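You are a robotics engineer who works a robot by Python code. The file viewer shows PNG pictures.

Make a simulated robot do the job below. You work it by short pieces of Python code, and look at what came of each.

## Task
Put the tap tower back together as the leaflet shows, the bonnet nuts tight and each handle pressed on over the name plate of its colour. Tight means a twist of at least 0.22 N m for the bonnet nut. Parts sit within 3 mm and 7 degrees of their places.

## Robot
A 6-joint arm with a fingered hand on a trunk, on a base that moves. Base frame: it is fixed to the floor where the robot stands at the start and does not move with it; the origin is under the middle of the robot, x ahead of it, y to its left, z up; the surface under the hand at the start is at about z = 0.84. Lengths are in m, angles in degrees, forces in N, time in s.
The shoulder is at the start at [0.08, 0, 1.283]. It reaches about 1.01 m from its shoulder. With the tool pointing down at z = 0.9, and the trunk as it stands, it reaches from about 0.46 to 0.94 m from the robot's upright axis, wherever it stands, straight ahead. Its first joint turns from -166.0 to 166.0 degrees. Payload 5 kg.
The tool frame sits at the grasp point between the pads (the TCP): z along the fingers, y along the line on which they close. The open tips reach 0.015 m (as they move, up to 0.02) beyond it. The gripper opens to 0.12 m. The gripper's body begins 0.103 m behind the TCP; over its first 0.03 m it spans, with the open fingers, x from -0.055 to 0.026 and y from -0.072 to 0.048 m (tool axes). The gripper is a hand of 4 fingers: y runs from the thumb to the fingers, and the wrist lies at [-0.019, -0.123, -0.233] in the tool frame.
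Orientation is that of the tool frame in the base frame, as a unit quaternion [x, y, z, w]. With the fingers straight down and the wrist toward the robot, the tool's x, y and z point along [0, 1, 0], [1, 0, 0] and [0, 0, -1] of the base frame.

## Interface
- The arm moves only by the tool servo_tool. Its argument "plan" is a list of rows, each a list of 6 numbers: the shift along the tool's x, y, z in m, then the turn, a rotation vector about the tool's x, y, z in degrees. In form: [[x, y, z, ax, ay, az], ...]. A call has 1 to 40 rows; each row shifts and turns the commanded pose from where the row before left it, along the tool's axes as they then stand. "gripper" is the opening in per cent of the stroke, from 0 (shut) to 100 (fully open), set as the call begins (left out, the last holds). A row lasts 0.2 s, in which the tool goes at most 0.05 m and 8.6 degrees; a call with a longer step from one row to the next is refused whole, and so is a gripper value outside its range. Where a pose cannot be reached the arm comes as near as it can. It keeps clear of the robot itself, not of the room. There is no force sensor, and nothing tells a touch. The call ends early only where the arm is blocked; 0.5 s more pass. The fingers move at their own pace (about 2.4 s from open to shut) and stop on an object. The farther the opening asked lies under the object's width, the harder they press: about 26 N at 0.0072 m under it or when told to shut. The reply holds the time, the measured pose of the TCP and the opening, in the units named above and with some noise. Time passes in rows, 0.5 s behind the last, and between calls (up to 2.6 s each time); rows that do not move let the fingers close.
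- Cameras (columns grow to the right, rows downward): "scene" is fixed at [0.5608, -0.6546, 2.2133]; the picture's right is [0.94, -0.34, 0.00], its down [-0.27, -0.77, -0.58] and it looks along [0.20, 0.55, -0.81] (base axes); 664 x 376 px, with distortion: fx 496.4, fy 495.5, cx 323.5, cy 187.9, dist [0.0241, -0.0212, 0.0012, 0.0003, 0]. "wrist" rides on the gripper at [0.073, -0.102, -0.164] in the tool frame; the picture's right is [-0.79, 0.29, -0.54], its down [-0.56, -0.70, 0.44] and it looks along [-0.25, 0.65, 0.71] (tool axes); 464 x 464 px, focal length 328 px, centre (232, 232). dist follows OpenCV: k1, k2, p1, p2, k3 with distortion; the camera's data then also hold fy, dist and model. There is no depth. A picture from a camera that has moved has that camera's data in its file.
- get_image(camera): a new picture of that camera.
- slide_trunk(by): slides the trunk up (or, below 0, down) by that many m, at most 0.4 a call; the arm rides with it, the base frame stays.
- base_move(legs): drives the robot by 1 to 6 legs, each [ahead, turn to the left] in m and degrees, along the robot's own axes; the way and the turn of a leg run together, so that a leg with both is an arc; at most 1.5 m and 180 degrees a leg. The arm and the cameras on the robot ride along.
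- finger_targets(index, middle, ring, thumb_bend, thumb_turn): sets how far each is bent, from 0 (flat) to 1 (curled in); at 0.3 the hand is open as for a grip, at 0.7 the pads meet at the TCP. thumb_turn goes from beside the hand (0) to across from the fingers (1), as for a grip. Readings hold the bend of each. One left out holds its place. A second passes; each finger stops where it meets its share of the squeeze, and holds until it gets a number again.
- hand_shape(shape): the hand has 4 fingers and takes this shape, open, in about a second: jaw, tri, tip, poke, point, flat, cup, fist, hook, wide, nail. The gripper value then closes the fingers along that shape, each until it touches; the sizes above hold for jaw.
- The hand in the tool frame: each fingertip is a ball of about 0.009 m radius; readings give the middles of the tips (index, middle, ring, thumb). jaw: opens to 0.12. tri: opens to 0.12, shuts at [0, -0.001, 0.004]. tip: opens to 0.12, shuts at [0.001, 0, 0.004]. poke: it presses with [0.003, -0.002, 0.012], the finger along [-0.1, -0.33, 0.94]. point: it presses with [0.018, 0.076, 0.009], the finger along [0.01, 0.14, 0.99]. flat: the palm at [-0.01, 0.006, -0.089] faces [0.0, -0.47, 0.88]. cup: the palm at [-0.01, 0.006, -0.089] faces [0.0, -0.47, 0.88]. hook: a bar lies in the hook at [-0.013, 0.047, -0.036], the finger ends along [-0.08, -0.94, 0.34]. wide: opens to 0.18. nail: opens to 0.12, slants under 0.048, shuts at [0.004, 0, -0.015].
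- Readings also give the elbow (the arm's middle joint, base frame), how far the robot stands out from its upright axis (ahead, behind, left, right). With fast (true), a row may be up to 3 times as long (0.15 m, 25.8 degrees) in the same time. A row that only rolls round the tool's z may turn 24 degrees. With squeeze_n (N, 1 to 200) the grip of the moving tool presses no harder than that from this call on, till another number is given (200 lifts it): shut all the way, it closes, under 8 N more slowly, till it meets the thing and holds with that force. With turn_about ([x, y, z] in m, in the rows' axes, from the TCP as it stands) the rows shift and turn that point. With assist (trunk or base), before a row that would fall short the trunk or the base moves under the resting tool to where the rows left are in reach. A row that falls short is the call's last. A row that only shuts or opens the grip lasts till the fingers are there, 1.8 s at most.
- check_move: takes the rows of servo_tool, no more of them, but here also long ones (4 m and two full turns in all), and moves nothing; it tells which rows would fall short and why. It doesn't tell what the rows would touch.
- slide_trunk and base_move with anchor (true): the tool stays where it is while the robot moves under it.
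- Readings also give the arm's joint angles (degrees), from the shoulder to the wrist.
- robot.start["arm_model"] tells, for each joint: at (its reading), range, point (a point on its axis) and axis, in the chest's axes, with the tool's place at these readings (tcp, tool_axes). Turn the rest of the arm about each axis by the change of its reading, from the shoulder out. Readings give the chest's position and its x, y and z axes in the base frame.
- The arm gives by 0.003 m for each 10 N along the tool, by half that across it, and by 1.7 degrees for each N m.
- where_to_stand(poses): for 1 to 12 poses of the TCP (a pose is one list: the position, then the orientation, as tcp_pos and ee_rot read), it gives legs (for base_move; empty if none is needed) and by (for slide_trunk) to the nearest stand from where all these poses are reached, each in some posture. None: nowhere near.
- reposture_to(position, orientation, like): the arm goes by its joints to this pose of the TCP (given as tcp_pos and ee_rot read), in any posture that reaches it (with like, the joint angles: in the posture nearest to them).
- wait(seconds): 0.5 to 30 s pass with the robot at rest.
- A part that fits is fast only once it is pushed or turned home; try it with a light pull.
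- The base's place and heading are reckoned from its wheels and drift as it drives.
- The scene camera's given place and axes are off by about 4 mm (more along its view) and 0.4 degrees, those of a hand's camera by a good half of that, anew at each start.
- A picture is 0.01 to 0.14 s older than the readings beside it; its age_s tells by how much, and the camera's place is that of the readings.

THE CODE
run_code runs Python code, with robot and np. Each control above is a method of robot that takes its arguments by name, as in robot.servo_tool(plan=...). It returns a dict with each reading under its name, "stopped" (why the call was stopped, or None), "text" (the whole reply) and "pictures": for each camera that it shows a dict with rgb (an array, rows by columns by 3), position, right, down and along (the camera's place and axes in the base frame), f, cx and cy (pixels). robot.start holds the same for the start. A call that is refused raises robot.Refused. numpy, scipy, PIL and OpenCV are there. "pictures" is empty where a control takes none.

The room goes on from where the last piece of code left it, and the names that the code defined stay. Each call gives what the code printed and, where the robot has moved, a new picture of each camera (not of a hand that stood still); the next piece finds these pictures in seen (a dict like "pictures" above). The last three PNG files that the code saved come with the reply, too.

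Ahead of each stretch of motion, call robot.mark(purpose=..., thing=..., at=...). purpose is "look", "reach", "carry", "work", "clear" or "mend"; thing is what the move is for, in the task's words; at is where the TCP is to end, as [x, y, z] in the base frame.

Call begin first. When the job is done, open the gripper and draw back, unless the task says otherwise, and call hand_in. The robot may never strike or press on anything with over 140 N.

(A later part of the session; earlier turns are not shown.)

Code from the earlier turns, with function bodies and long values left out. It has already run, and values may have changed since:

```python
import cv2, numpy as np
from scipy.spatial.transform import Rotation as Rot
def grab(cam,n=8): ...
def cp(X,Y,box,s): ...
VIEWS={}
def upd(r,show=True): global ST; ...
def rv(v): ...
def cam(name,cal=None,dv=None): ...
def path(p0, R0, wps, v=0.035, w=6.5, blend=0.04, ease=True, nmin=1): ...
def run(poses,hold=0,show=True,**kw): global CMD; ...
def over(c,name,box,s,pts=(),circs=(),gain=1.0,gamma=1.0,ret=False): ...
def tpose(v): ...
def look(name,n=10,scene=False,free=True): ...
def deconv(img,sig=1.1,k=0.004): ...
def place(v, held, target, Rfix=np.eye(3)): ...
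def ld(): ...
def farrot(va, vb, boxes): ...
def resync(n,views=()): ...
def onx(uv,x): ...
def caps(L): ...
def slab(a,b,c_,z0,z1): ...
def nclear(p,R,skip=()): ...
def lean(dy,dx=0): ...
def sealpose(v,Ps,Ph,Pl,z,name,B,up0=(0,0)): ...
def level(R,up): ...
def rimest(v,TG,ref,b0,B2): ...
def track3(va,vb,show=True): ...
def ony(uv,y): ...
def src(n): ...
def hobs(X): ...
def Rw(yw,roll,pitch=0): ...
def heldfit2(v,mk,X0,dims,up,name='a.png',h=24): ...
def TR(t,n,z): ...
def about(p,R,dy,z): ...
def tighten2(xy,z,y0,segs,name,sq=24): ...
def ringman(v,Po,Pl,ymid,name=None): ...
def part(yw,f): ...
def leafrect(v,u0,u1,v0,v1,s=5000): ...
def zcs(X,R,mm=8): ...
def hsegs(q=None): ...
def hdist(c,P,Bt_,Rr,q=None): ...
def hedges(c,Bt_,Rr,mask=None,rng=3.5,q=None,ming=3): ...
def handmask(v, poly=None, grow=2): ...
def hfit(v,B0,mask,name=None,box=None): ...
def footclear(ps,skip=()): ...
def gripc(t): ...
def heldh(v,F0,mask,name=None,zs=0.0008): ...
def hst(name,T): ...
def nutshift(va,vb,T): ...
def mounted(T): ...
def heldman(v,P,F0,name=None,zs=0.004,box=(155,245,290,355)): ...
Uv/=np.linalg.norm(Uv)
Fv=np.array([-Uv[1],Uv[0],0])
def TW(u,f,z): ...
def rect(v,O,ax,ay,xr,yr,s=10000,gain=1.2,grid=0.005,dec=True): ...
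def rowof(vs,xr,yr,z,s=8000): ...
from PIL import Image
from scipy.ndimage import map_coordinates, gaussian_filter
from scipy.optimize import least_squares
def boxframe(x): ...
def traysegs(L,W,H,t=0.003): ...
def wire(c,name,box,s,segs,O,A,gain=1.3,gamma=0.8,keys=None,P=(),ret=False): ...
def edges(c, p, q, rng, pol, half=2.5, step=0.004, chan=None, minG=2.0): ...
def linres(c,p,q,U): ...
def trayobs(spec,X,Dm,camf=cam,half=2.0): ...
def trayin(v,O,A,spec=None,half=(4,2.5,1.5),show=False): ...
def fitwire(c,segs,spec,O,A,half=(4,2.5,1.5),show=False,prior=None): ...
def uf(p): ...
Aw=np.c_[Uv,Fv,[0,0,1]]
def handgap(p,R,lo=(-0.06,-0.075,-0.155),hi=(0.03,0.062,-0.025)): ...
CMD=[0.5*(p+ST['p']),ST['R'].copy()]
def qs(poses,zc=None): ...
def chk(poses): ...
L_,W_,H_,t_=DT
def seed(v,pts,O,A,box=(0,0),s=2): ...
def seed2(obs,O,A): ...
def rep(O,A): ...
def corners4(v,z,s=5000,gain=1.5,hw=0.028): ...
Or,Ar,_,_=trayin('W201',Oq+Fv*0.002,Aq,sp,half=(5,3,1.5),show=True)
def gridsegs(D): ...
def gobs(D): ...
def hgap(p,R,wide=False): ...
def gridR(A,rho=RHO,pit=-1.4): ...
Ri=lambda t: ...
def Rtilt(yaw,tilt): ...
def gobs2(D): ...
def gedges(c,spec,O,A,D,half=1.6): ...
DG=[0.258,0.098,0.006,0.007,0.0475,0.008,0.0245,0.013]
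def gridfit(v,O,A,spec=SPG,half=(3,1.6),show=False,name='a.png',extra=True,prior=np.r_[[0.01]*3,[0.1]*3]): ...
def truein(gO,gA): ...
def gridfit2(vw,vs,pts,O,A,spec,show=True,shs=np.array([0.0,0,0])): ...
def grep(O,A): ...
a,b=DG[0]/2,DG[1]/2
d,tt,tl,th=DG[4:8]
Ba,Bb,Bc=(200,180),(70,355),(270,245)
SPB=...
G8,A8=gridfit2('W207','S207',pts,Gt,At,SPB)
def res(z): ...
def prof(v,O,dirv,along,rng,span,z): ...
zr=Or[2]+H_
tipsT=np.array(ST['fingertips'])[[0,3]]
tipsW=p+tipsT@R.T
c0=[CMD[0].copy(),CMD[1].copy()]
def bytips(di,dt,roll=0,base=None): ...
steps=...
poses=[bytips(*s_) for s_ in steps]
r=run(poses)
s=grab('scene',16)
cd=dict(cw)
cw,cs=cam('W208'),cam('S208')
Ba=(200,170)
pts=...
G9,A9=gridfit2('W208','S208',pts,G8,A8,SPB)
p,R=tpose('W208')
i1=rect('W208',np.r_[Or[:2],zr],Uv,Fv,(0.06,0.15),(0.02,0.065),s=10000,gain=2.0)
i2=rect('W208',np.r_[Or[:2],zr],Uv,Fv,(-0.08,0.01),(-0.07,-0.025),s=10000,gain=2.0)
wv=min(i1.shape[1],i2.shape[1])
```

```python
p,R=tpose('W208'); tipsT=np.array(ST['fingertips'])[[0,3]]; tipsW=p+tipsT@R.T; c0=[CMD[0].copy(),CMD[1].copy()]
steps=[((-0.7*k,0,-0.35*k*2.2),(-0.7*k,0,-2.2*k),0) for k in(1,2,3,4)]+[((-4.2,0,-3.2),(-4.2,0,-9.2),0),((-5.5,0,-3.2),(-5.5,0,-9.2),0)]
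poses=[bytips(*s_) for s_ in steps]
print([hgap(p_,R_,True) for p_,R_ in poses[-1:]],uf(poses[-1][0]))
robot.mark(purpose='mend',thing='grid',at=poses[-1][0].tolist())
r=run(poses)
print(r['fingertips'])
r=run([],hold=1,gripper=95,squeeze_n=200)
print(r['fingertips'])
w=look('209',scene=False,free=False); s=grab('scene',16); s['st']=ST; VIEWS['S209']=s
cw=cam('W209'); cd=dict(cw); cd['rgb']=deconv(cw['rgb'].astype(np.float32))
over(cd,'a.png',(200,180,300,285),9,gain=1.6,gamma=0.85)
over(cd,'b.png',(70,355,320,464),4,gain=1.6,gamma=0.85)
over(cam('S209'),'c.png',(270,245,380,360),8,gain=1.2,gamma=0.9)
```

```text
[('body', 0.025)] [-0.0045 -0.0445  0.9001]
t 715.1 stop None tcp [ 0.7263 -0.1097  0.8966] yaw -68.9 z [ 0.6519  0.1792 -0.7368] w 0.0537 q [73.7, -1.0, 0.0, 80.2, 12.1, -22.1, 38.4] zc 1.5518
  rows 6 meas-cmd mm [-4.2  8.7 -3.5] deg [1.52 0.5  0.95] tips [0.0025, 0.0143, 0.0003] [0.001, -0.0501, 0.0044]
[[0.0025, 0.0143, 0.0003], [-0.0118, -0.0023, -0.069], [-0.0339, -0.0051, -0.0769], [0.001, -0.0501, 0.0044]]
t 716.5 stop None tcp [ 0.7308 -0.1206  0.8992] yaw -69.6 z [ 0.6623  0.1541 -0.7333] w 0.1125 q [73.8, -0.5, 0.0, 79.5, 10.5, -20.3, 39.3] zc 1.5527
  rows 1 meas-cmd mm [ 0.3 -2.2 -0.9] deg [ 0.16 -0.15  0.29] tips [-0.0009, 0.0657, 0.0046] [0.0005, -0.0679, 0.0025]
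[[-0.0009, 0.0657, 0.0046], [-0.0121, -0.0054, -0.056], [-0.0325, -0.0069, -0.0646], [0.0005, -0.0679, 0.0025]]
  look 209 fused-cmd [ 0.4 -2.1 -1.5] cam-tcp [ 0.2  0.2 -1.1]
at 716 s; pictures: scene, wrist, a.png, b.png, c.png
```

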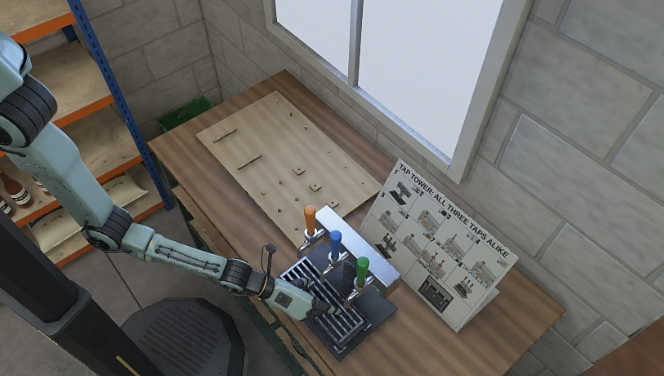

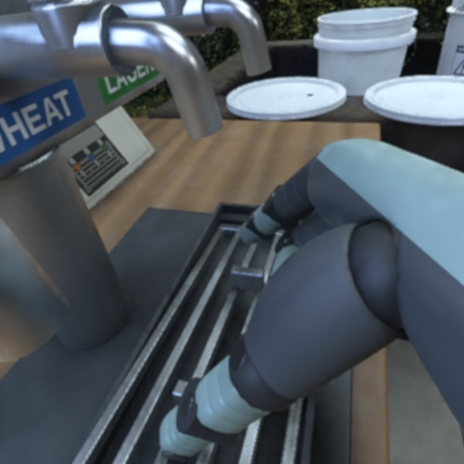

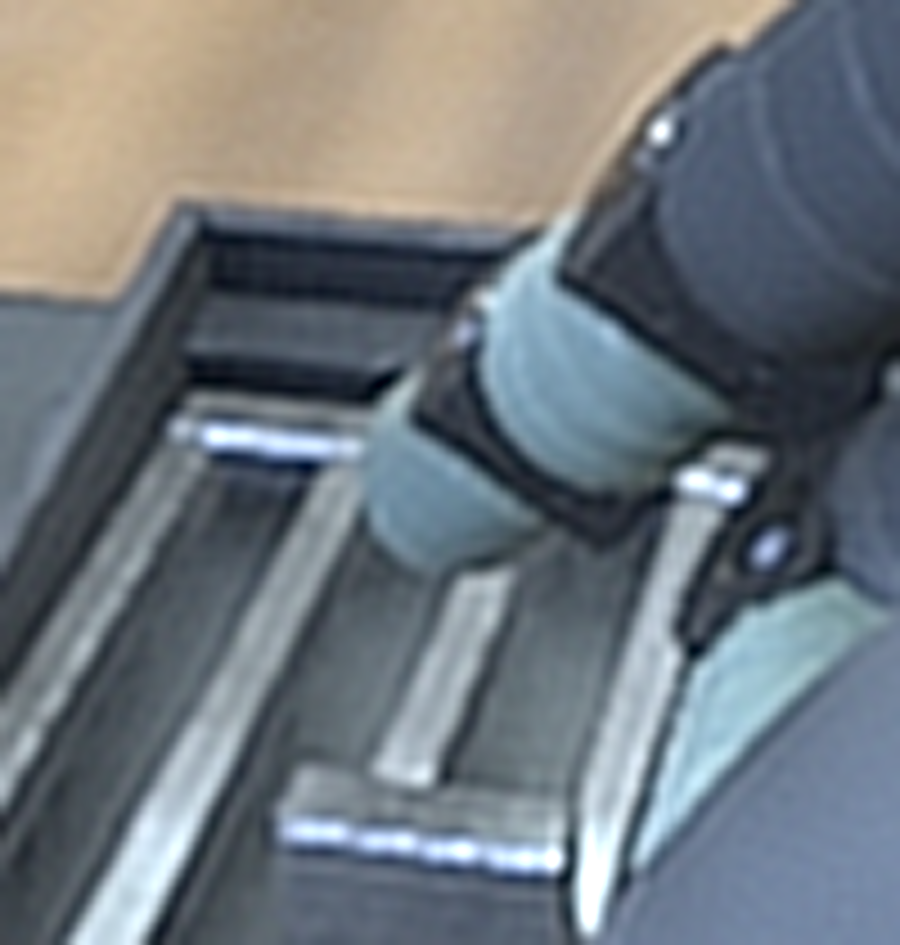

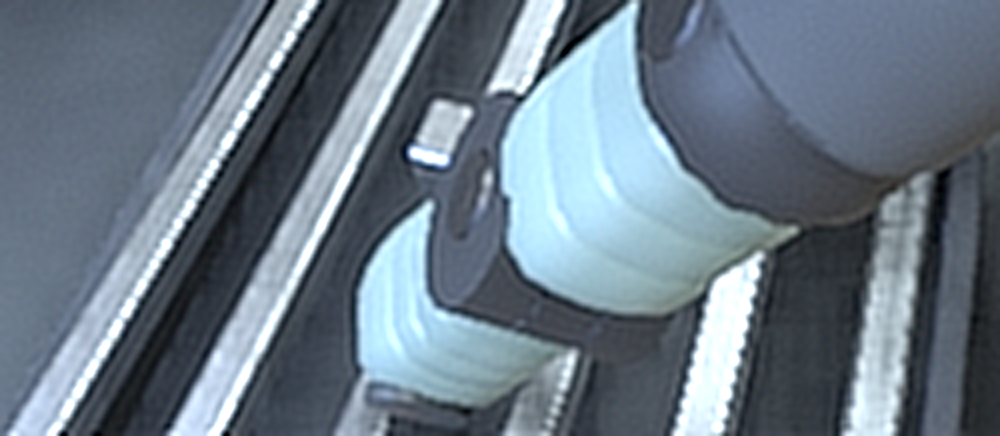

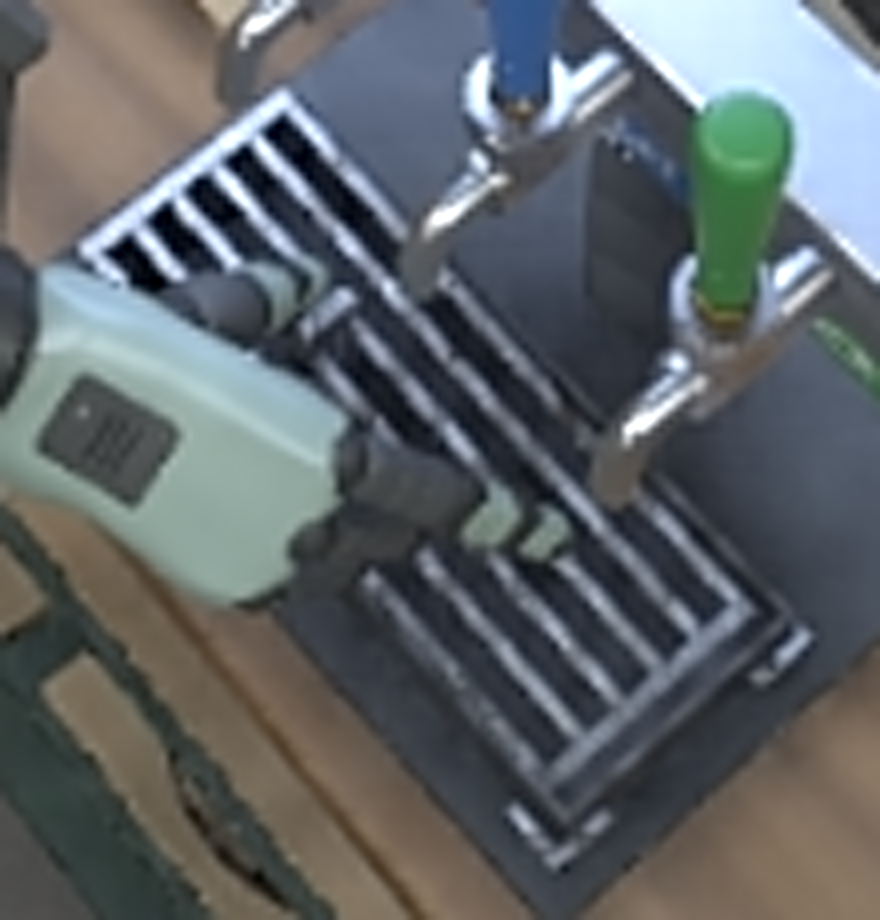

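```python
def pshift(v0,v1,box):
    g0=VIEWS[v0]['rgb'].mean(2).astype(np.float32); g1=VIEWS[v1]['rgb'].mean(2).astype(np.float32); x0,y0,x1,y1=box
    yy,xx=np.mgrid[y0:y1,x0:x1].astype(float); A_=g0[y0:y1,x0:x1]; A_=(A_-A_.mean())/A_.std()
    def res(z):
        B=map_coordinates(g1,[yy+z[1],xx+z[0]],order=3); return ((B-B.mean())/B.std()-A_).ravel()
    return least_squares(res,[0.01,0.01]).x.round(2)
for nm,bx in[('green handle',(352,252,374,285)),('blue',(326,226,346,250)),('orange',(300,202,320,226)),('plate corner',(380,295,402,320)),('leaflet',(420,190,480,240))]:
    print(nm,pshift('S190','S209',bx))
cw,cs=cam('W209'),cam('S209'); Ba=(200,180)
pts=[(cw,(a,b,0),cp(188,392,Ba,9),1),(cw,(a-0.008,b-0.006,0),cp(208,455,Ba,9),1),(cw,(d+tt/2,tl/2,th),cp(303,762,Ba,9),1),(cw,(d-tt/2,tl/2,th),cp(272,838,Ba,9),1),(cw,(d+tt/2,-tl/2,th),cp(572,797,Ba,9),1),(cw,(d-tt/2,-tl/2,th),cp(565,877,Ba,9),1),
     (cw,(-d+tt/2,tl/2,th),cp(432,97,Bb,4),1),(cw,(-d-tt/2,tl/2,th),cp(406,160,Bb,4),1),
     (cs,(-a,-b,0),cp(75,250,Bc,8),2),(cs,(-a,b,0),cp(285,88,Bc,8),2),(cs,(a,b,0),cp(755,607,Bc,8),1)]
G10,A10=gridfit2('W209','S209',pts,G9,A9,SPB); grep(G10,A10)
p,R=tpose('W209'); print('tips',(1000*((p+np.array(ST['fingertips'])@R.T-G10)@A10)).round(1).tolist())
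wire(cd,'a.png',(40,130,340,464),3,gridsegs(DG),G10,A10,gain=1.5,gamma=0.85,keys=['topB','topR','topF','tr0','tr1','tl0','tl1','b4','b3','b2','b1','b0'])
i1=rect('W209',np.r_[Or[:2],zr],Uv,Fv,(0.06,0.15),(0.02,0.065),s=10000,gain=2.0)
i2=rect('W209',np.r_[Or[:2],zr],Uv,Fv,(-0.08,0.01),(-0.07,-0.025),s=10000,gain=2.0)
wv=min(i1.shape[1],i2.shape[1]); Image.fromarray(np.vstack([i1[:,:wv],i2[:,:wv]])).save('c.png')
Image.fromarray(corners4('S209',0.878,s=8000,gain=1.5)).save('b.png')
```

```text
green handle [0.01 0.  ]
blue [-0.   -0.01]
orange [ 0.05 -0.01]
plate corner [-0.07 -0.03]
leaflet [-0. -0.]
[[0.5, 0.1], [1.6, -2.1], [-0.5, 1.6], [-0.3, -0.0], [1.9, 1.9], [0.3, 0.1], [1.4, 0.8], [1.1, -0.5], [0.3, -1.2], [-1.0, 0.1], [-0.2, 0.3]]
   topB 30 -0.17 0.13
   f5 28 -0.06 0.07
   b4 28 0.15 0.15
   f4 28 -0.01 0.14
   b3 8 0.54 0.14
   f3 8 -0.04 0.09
   b1 1 1.12 0.0
   f1 1 -0.36 0.0
   b0 1 1.04 0.0
   topF 2 -0.42 0.0
scene shift [ 0.2 -0.3 -0.1]
[-0.0074 -0.0443  0.8752] yaw 21.66 right up -5.61 back up -0.88
   FL top in tray frame [-134.2  -47.    37.9]
   BL top in tray frame [-134.7   51.    36.4]
   FR top in tray frame [122.5 -46.2  12.6]
   BR top in tray frame [122.1  51.8  11.2]
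tips [[67.7, 0.1, 34.1], [-10.7, -47.9, 54.3], [-10.9, -68.6, 46.4], [-63.3, 2.7, 7.8]]
at 716 s; pictures: a.png, c.png, b.png
```

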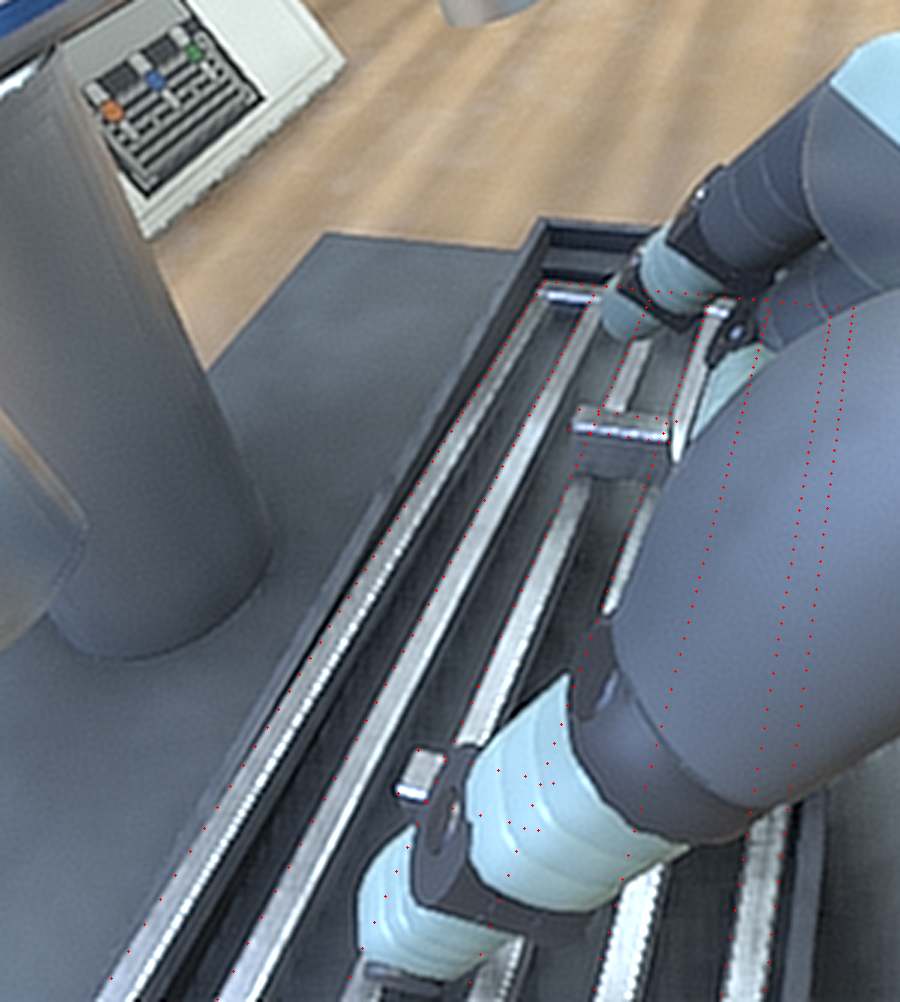

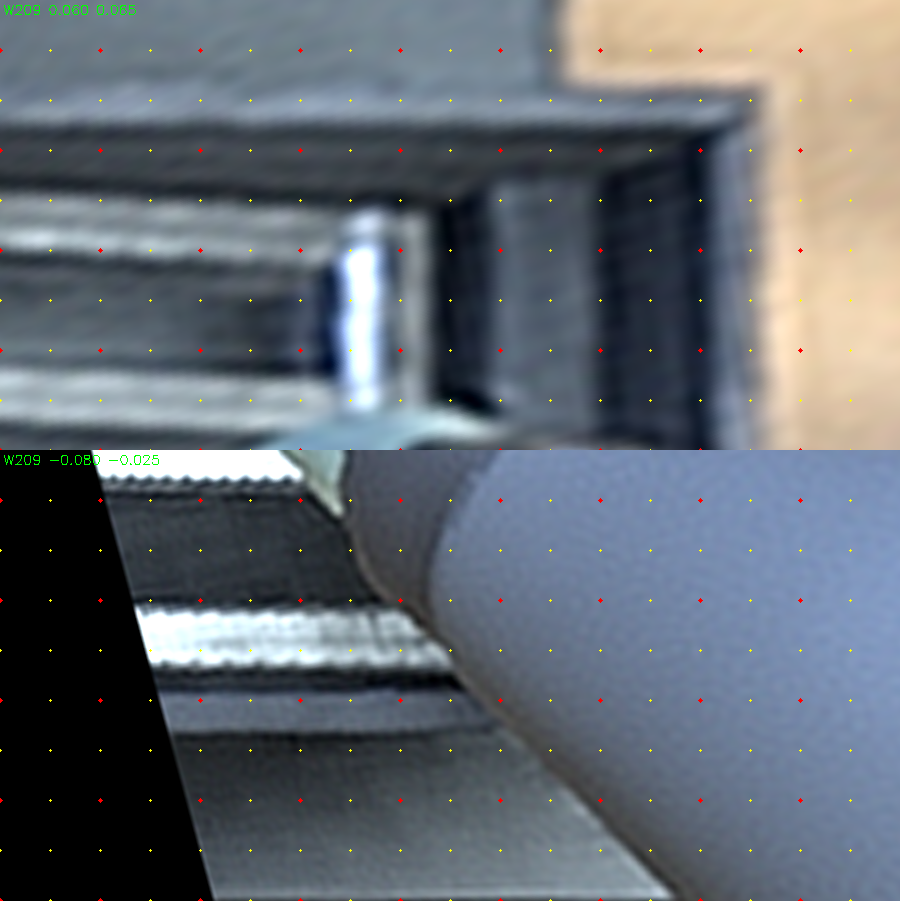

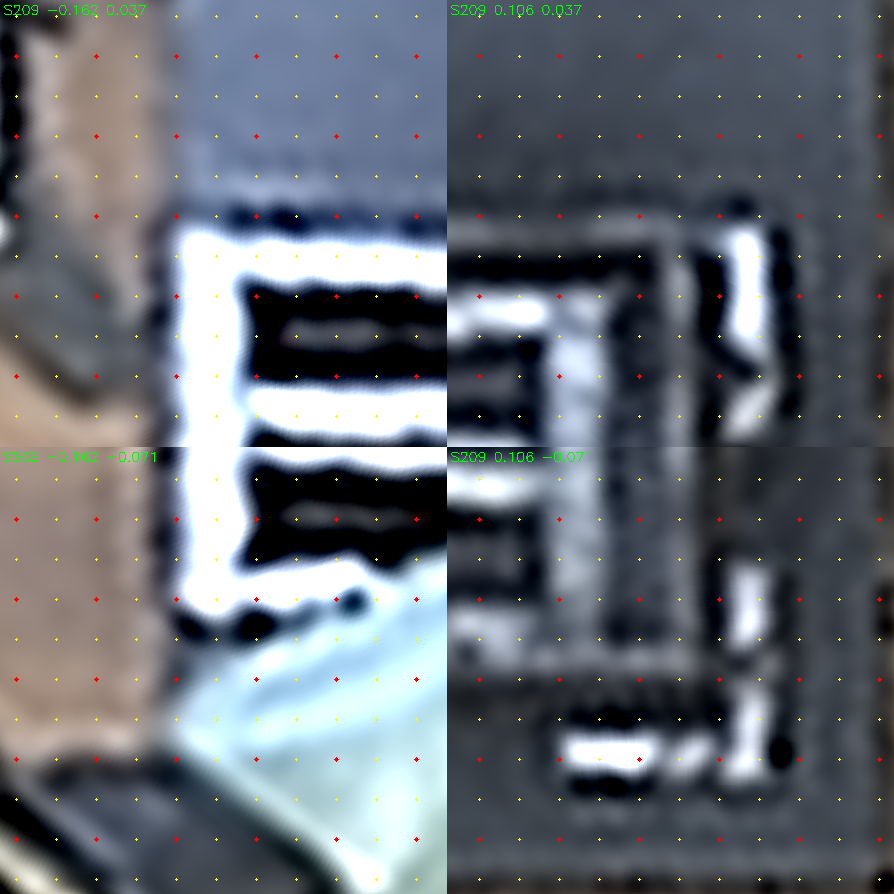

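```python
DG[3]=0.008; DG[7]=0.014
p,R=tpose('W209'); tipsT=np.array(ST['fingertips'])[[0,3]]; tipsW=p+tipsT@R.T; c0=[CMD[0].copy(),CMD[1].copy()]
t1=bytips((-1,0,-4),(-1,0,20),0)
Al_=rv(Fv*np.radians(5.0))@Aw
Rn=gridR(Al_,rho=34,pit=-1.5); Rfix=Rn@R.T
hm=np.array([0.0007,-0.0005,0.0043])
tabp=G10+A10@np.array([0.0475,0,0.008])
t2=place('W209',hm,tabp+A10[:,2]*0.020,Rfix); t3=place('W209',hm,tabp,Rfix)
pa=path(*CMD,[t1],0.012,3.5,0.01,ease=False); pb=path(*t1,[t2],0.008,2,0.01,nmin=9)
for p_,R_ in pa+pb+[t3]: print(uf(p_),hgap(p_,R_,True))
rr=chk(pa+pb+[t3]); assert 'every row' in rr['text']
```

```text
[-0.0046 -0.0445  0.9027] ('body', 0.024)
[-0.0048 -0.0445  0.9053] ('body', 0.023)
[-0.005  -0.0445  0.9079] ('body', 0.022)
[-0.0028 -0.0446  0.9077] ('body', 0.021)
[ 0.0016 -0.0448  0.9072] ('body', 0.02)
[ 0.0082 -0.0451  0.9065] ('body', 0.019)
[ 0.0148 -0.0453  0.9058] ('body', 0.017)
[ 0.0214 -0.0456  0.9051] ('body', 0.016)
[ 0.028  -0.0459  0.9044] ('body', 0.015)
[ 0.0346 -0.0462  0.9037] ('body', 0.013)
[ 0.039  -0.0463  0.9032] ('body', 0.012)
[ 0.0412 -0.0464  0.903 ] ('body', 0.012)
[ 0.0393 -0.0467  0.8831] ('body', 0.023)
every row is in reach
fingertips at the last pose, as now bent (base frame): [[0.771, -0.222, 0.874], [0.706, -0.173, 0.922], [0.684, -0.178, 0.918], [0.723, -0.097, 0.884]]
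at 716 s; pictures: scene, wrist
```

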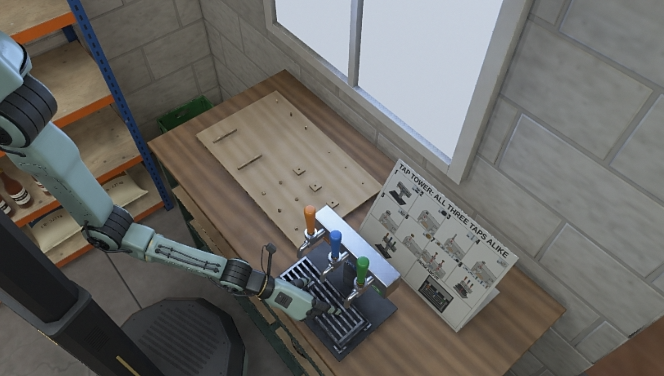

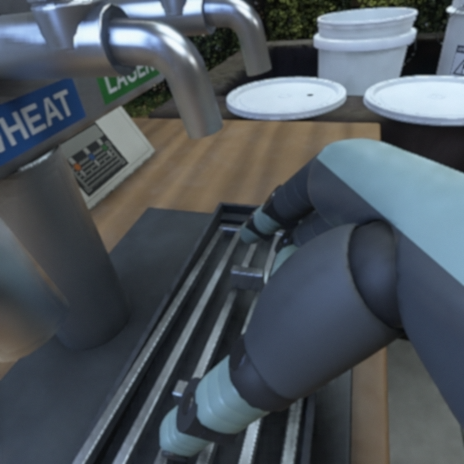

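```python
t2=place('W209',hm,tabp+A10[:,2]*0.020,gridR(Al_,rho=38,pit=-1.5)@R.T)
pb=path(*t1,[t2],0.008,2,0.01,nmin=9); pc=path(*t2,[t3],0.007,2,0.01)
print(min(hgap(p_,R_,True)[1] for p_,R_ in pa+pb+pc))
robot.mark(purpose='mend',thing='grid',at=t3[0].tolist())
r=run(pa)
r=run(pb+pc,gripper=18)
print(r['fingertips'])
w=look('210',scene=False,free=False); s=grab('scene',8); s['st']=ST; VIEWS['S210']=s
p,R=tpose('W210'); print('tips',(1000*((p+np.array(ST['fingertips'])@R.T-G10)@A10)).round(1).tolist())
cw=cam('W210'); cd=dict(cw); cd['rgb']=deconv(cw['rgb'].astype(np.float32))
wire(cd,'a.png',(60,160,340,464),3,gridsegs(DG),G10,A10,gain=1.5,gamma=0.85,keys=['topB','topR','topF','tr0','tr1','trb','trf','b4','b3','b2','b1','b0'])
over(cam('S210'),'c.png',(270,245,380,360),8,gain=1.2,gamma=0.9)
```

```text
0.017
t 717.6 stop None tcp [ 0.7323 -0.1205  0.9071] yaw -69.8 z [ 0.6195  0.2731 -0.736 ] w 0.1103 q [76.0, 1.7, 0.0, 82.2, 15.5, -33.9, 39.7] zc 1.5527
  rows 3 meas-cmd mm [ 2.  -2.5 -0.8] deg [-0.01 -0.41 -0.  ] tips [-0.0009, 0.0657, 0.0046] [0.0002, -0.0678, 0.0038]
t 720.6 stop None tcp [ 0.7441 -0.1541  0.893 ] yaw -69.5 z [ 0.517   0.2473 -0.8195] w 0.0731 q [76.3, 8.7, 0.0, 74.6, 8.3, -37.8, 40.7] zc 1.553
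  rows 14 meas-cmd mm [-0.3  5.9  9.9] deg [ 0.26 -1.13  0.19] tips [0.0029, 0.0142, 0.0007] [0.0062, -0.0803, -0.0022]
[[0.0029, 0.0142, 0.0007], [-0.0108, -0.0029, -0.0686], [-0.0325, -0.0054, -0.077], [0.0062, -0.0803, -0.0022]]
  look 210 fused-cmd [-0.3  6.2 10.2] cam-tcp [0.  0.7 0.7]
tips [[53.0, 1.7, 23.7], [33.0, -49.6, 71.3], [30.3, -72.0, 65.3], [-41.6, 4.5, 24.5]]
at 721 s; pictures: scene, wrist, a.png, c.png
```

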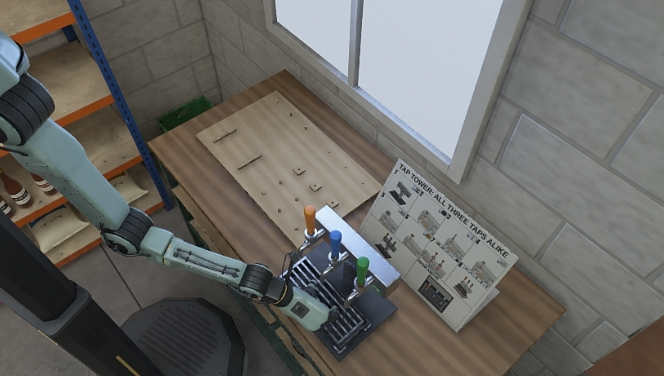

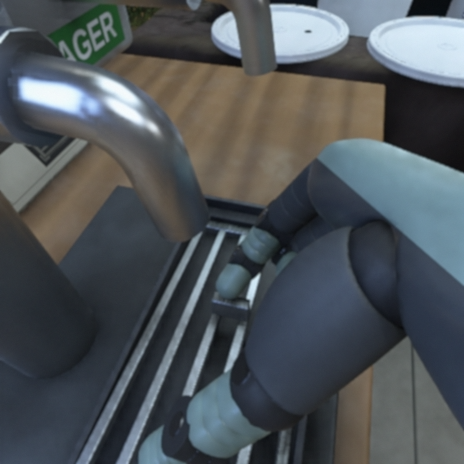

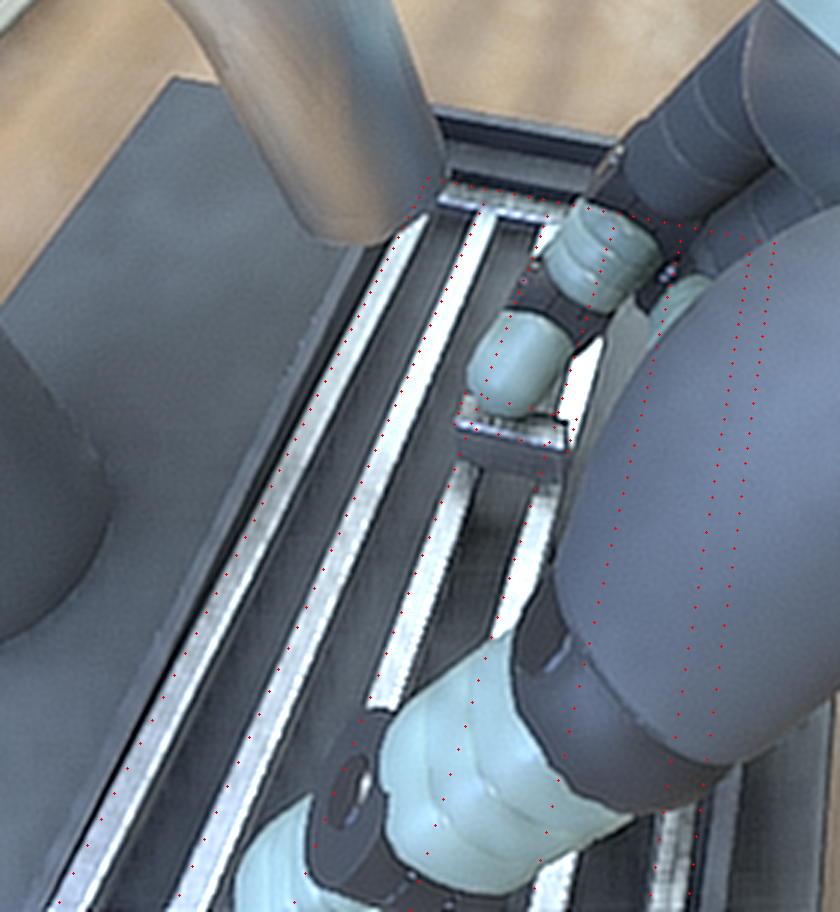

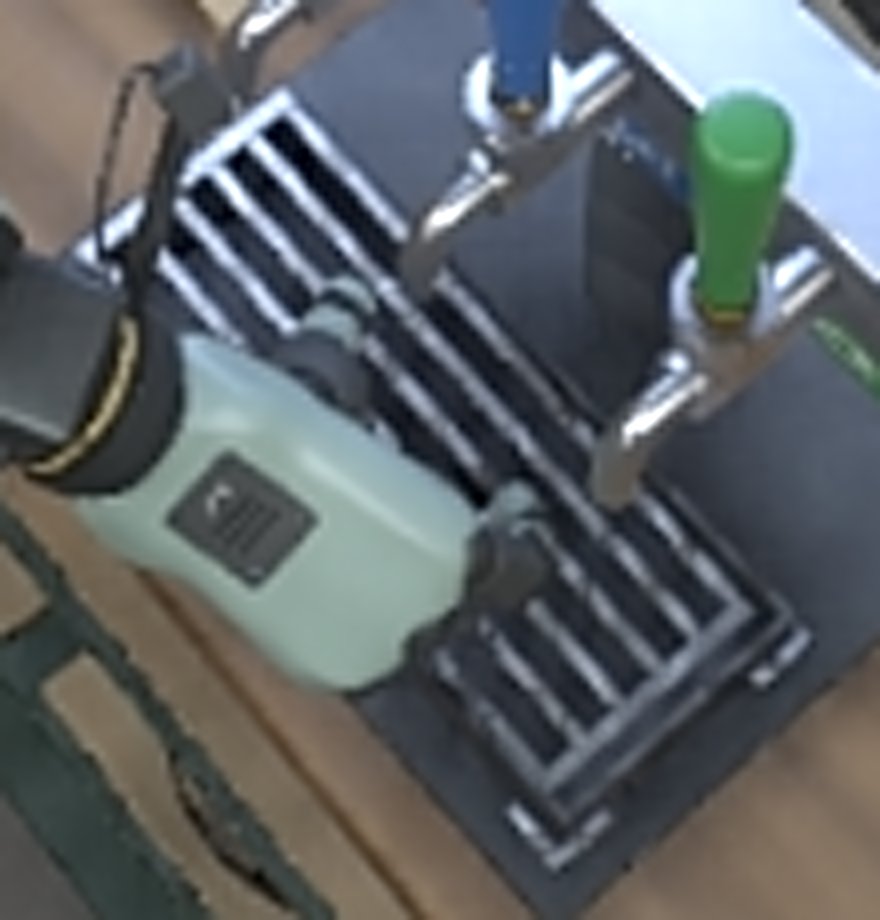

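```python
p,R=tpose('W210')
Rup=rv(Fv*np.radians(5))@gridR(Al_,rho=41,pit=-1.5)@tpose('W209')[1].T
t4=place('W209',hm,tabp+A10[:,2]*0.029-Uv*0.004,Rup)
t4a=(CMD[0]+[0,0,0.010]-Uv*0.005,CMD[1])
pa=path(*CMD,[t4a],0.006,3,0.01,ease=False)+path(*t4a,[t4],0.006,2.5,0.01,ease=False)
for p_,R_ in pa: print(uf(p_),hgap(p_,R_,True))
robot.mark(purpose='mend',thing='grid',at=t4[0].tolist())
r=run(pa,hold=3,gripper=18)
print(r['fingertips'])
w=look('211',scene=False,free=False); s=grab('scene',8); s['st']=ST; VIEWS['S211']=s
p,R=tpose('W211'); print('tips',(1000*((p+np.array(ST['fingertips'])@R.T-G10)@A10)).round(1).tolist())
cw=cam('W211'); cd=dict(cw); cd['rgb']=deconv(cw['rgb'].astype(np.float32))
wire(cd,'a.png',(60,130,340,464),3,gridsegs(DG),G10,A10,gain=1.5,gamma=0.85,keys=['topB','topR','topF','tr0','tr1','trb','trf','tl0','tl1','b4','b3','b2','b1','b0'])
over(cam('S211'),'c.png',(270,245,380,360),8,gain=1.2,gamma=0.9)
```

```text
[ 0.0368 -0.0467  0.8881] ('body', 0.02)
[ 0.0343 -0.0467  0.8931] ('body', 0.017)
[ 0.0353 -0.0467  0.8977] ('body', 0.016)
[ 0.0363 -0.0467  0.9023] ('body', 0.016)
[ 0.0373 -0.0467  0.9069] ('body', 0.017)
[ 0.0383 -0.0466  0.9115] ('fing', 0.018)
t 722.5 stop None tcp [ 0.7432 -0.1533  0.9077] yaw -69.8 z [ 0.5621  0.3467 -0.7509] w 0.0713 q [79.5, 8.8, 0.0, 76.7, 18.3, -43.0, 37.8] zc 1.5518
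  rows 9 meas-cmd mm [-0.9  5.8 -3.8] deg [0.95 0.56 0.15] tips [0.0018, 0.0191, 0.0032] [0.0035, -0.075, 0.0001]
[[0.0018, 0.0191, 0.0032], [-0.0108, -0.0029, -0.0686], [-0.0325, -0.0054, -0.077], [0.0035, -0.075, 0.0001]]
  look 211 fused-cmd [-1.4  6.1 -3.9] cam-tcp [-1.1  0.6 -0.1]
tips [[55.2, 0.9, 33.5], [35.4, -55.6, 80.6], [31.8, -77.3, 72.7], [-38.4, 2.2, 44.0]]
at 723 s; pictures: scene, wrist, a.png, c.png
```

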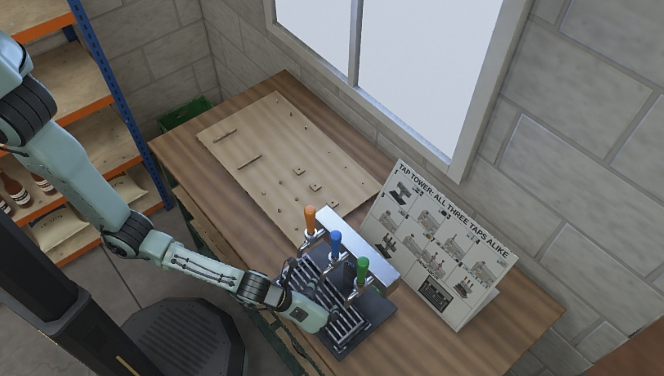

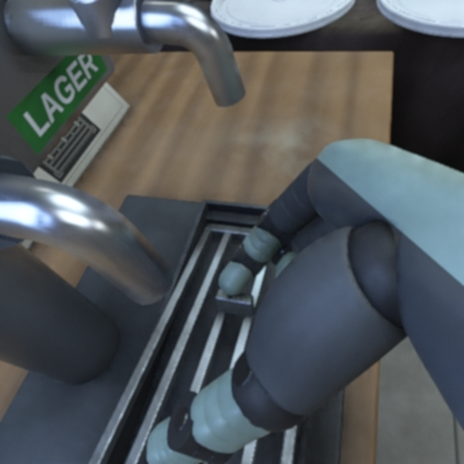

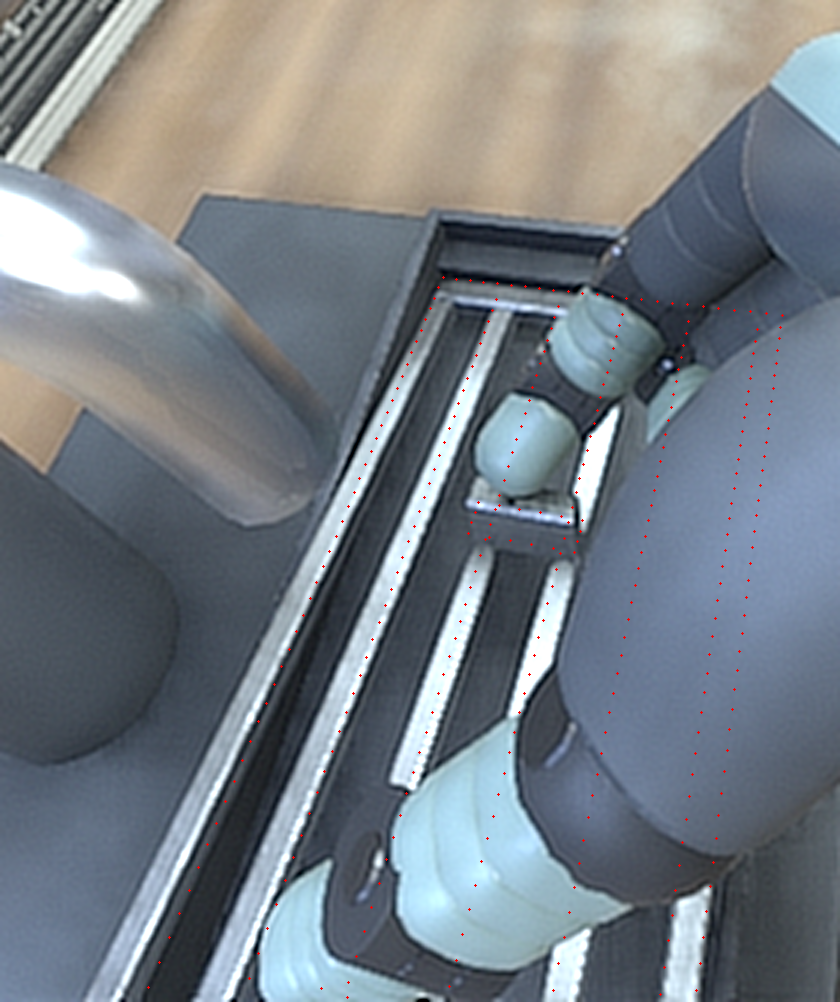

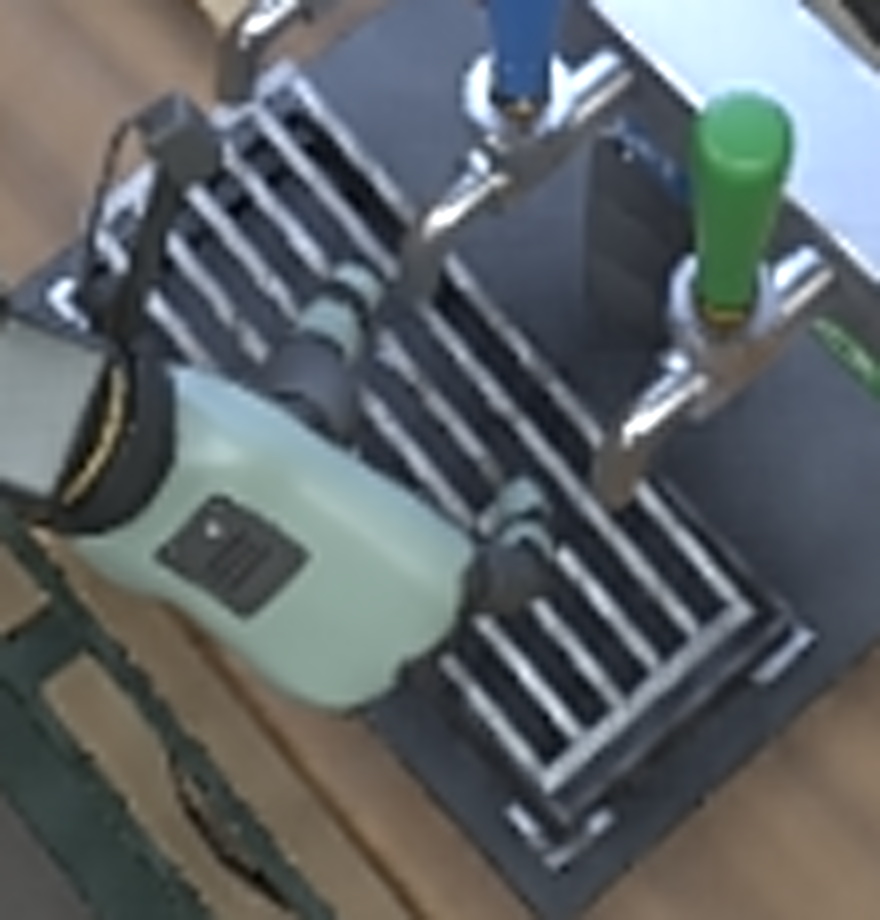

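```python
s=grab('scene',24); s['st']=ST; VIEWS['S211']=s
cs=cam('S211'); cs2=dict(cs); cs2['rgb']=deconv(cs['rgb'].astype(np.float32),sig=0.7,k=0.02)
over(cs2,'a.png',(275,247,335,307),15,gain=1.1,gamma=0.9)
over(cd,'b.png',(100,364,320,464),4,gain=1.6,gamma=0.85)
over(cd,'c.png',(190,190,290,330),7,gain=1.6,gamma=0.85)
print(r['text'])
```

```text
t: 722.5
tcp_pos: [0.7432, -0.1533, 0.9077]
ee_rot: [0.926, 0.135, 0.324, -0.14]
grip_width: 0.0713
shape: tip
bend: [0.64, 1.0, 1.0, 0.34, 0.99]
fingertips: [[0.0018, 0.0191, 0.0032], [-0.0108, -0.0029, -0.0686], [-0.0325, -0.0054, -0.077], [0.0035, -0.075, 0.0001]]
joint angles: [79.5, 8.8, 0.0, 76.7, 18.3, -43.0, 37.8]
elbow: [0.2996, 0.0924, 1.1554]
joints allow a turn about the tool's z of: [110.0, -80.0]
trunk travel left (down, up): [-0.832, 0.008]
robot x, y, heading: [0.1618, 0.1074, 38.8]
stands out: [0.329, 0.296, 0.338, 0.621]
chest position: [0.1616, 0.1094, 1.5518]
chest axes: [[0.7775, 0.6289, -0.0006], [-0.6289, 0.7775, -0.0019], [-0.0007, 0.0019, 1.0]]
at 723 s; pictures: a.png, b.png, c.png
```

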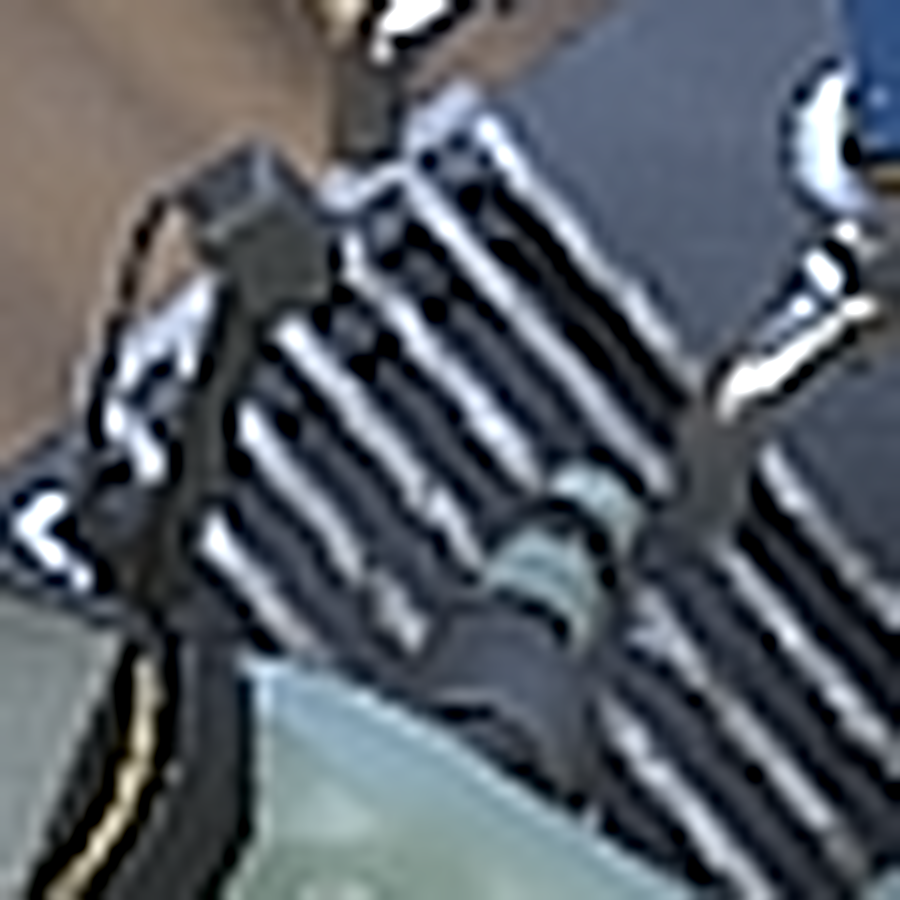

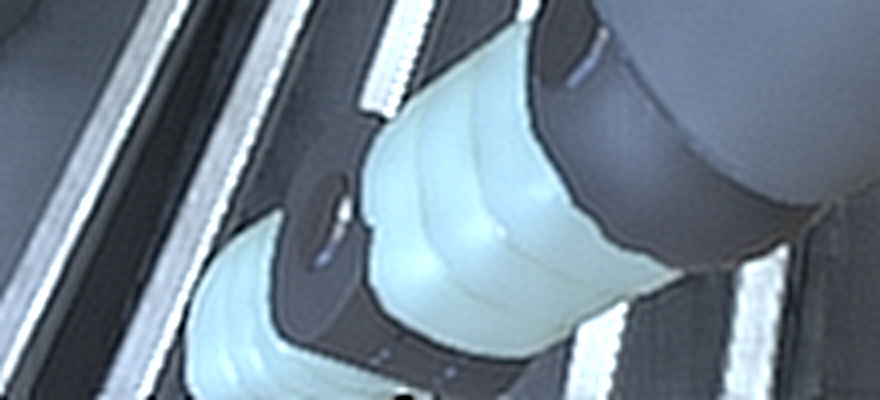

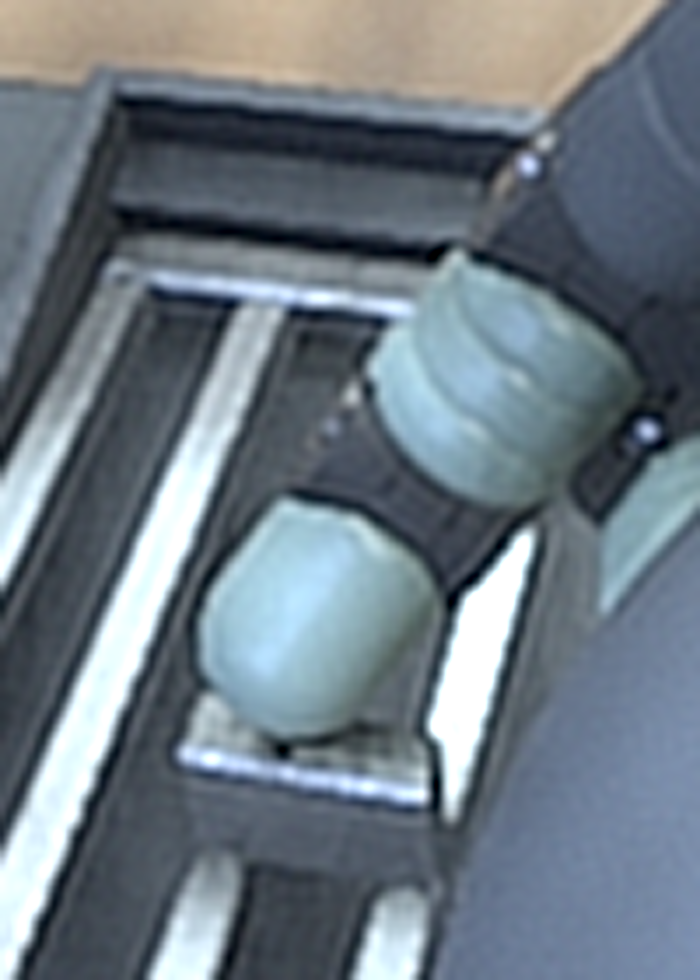

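```python
cw=cam('W211'); Bd=(190,190); Be=(275,247)
SPC={'topB':[(0.35,0.95)],'f5':[(0.35,0.95)],'b4':[(0.35,0.95)],'f4':[(0.35,0.95)],'b3':[(0.45,0.62)],'f3':[(0.45,0.62)],'b2':[(0.52,0.62)]}
pts=[(cw,(a,b,0),cp(125,232,Bd,7),1),(cw,(a-0.008,b-0.006,0),cp(148,290,Bd,7),1),(cw,(d+tt/2,tl/2,th),cp(205,692,Bd,7),1),(cw,(d-tt/2,tl/2,th),cp(177,765,Bd,7),1),(cw,(d+tt/2,-tl/2,th),cp(422,735,Bd,7),1),(cw,(d-tt/2,-tl/2,th),cp(432,810,Bd,7),1),
     (cs,(-a,b,0),cp(470,78,Be,15),2),(cs,(-a,-b,0),cp(78,385,Be,15),1),(cs,(a,b,0),cp(755,607,Bc,8),1),(cs,(a,-b,0),cp(548,797,Bc,8),1)]
d,tt,tl,th=DG[4:8]
G11,A11=gridfit2('W211','S211',pts,G10+[0,0,0.012],rv(Fv*0.1)@A10,SPC); grep(G11,A11)
p,R=tpose('W211'); print('tips',(1000*((p+np.array(ST['fingertips'])@R.T-G11)@A11)).round(1).tolist())
wire(cd,'a.png',(60,130,340,464),3,gridsegs(DG),G11,A11,gain=1.5,gamma=0.85,keys=['topB','topR','topF','tr0','tr1','trb','trf','tl0','tl1','tlb','tlf','b4','b3','b2','b1','b0'])
wire(cs2,'b.png',(275,247,335,307),15,gridsegs(DG),G11,A11,gain=1.1,gamma=0.9,keys=['topB','topL','topF','tl0','tl1','tlb','tlf'])
print('tool axes in grid frame',(A11.T@R).round(2))
```

```text
[[-0.2, 0.4], [0.0, -1.2], [0.0, 0.5], [0.4, -0.4], [4.5, 0.5], [0.3, -0.2], [-1.0, 0.1], [-0.4, -0.2], [-0.1, 0.2], [0.1, -0.4]]
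   topB 25 -0.01 0.12
   f5 24 -0.1 0.1
   b4 24 0.09 0.1
   f4 24 -0.18 0.12
   b3 6 0.4 0.15
   f3 5 -0.19 0.04
   b2 4 0.31 0.37
scene shift [ 0.6 -0.2 -0. ]
[-0.0049 -0.0445  0.8893] yaw 21.74 right up -12.97 back up 0.18
   FL top in tray frame [-129.   -47.6   67.4]
   BL top in tray frame [-129.6   50.4   67.7]
   FR top in tray frame [122.4 -46.    9.6]
   BR top in tray frame [121.9  52.    9.9]
tips [[51.2, 1.5, 26.0], [25.2, -54.0, 71.1], [22.6, -75.9, 63.2], [-43.0, 3.3, 24.4]]
tool axes in grid frame [[-0.02  1.    0.06]
 [ 0.76 -0.03  0.65]
 [ 0.65  0.05 -0.76]]
at 723 s; pictures: a.png, b.png
```

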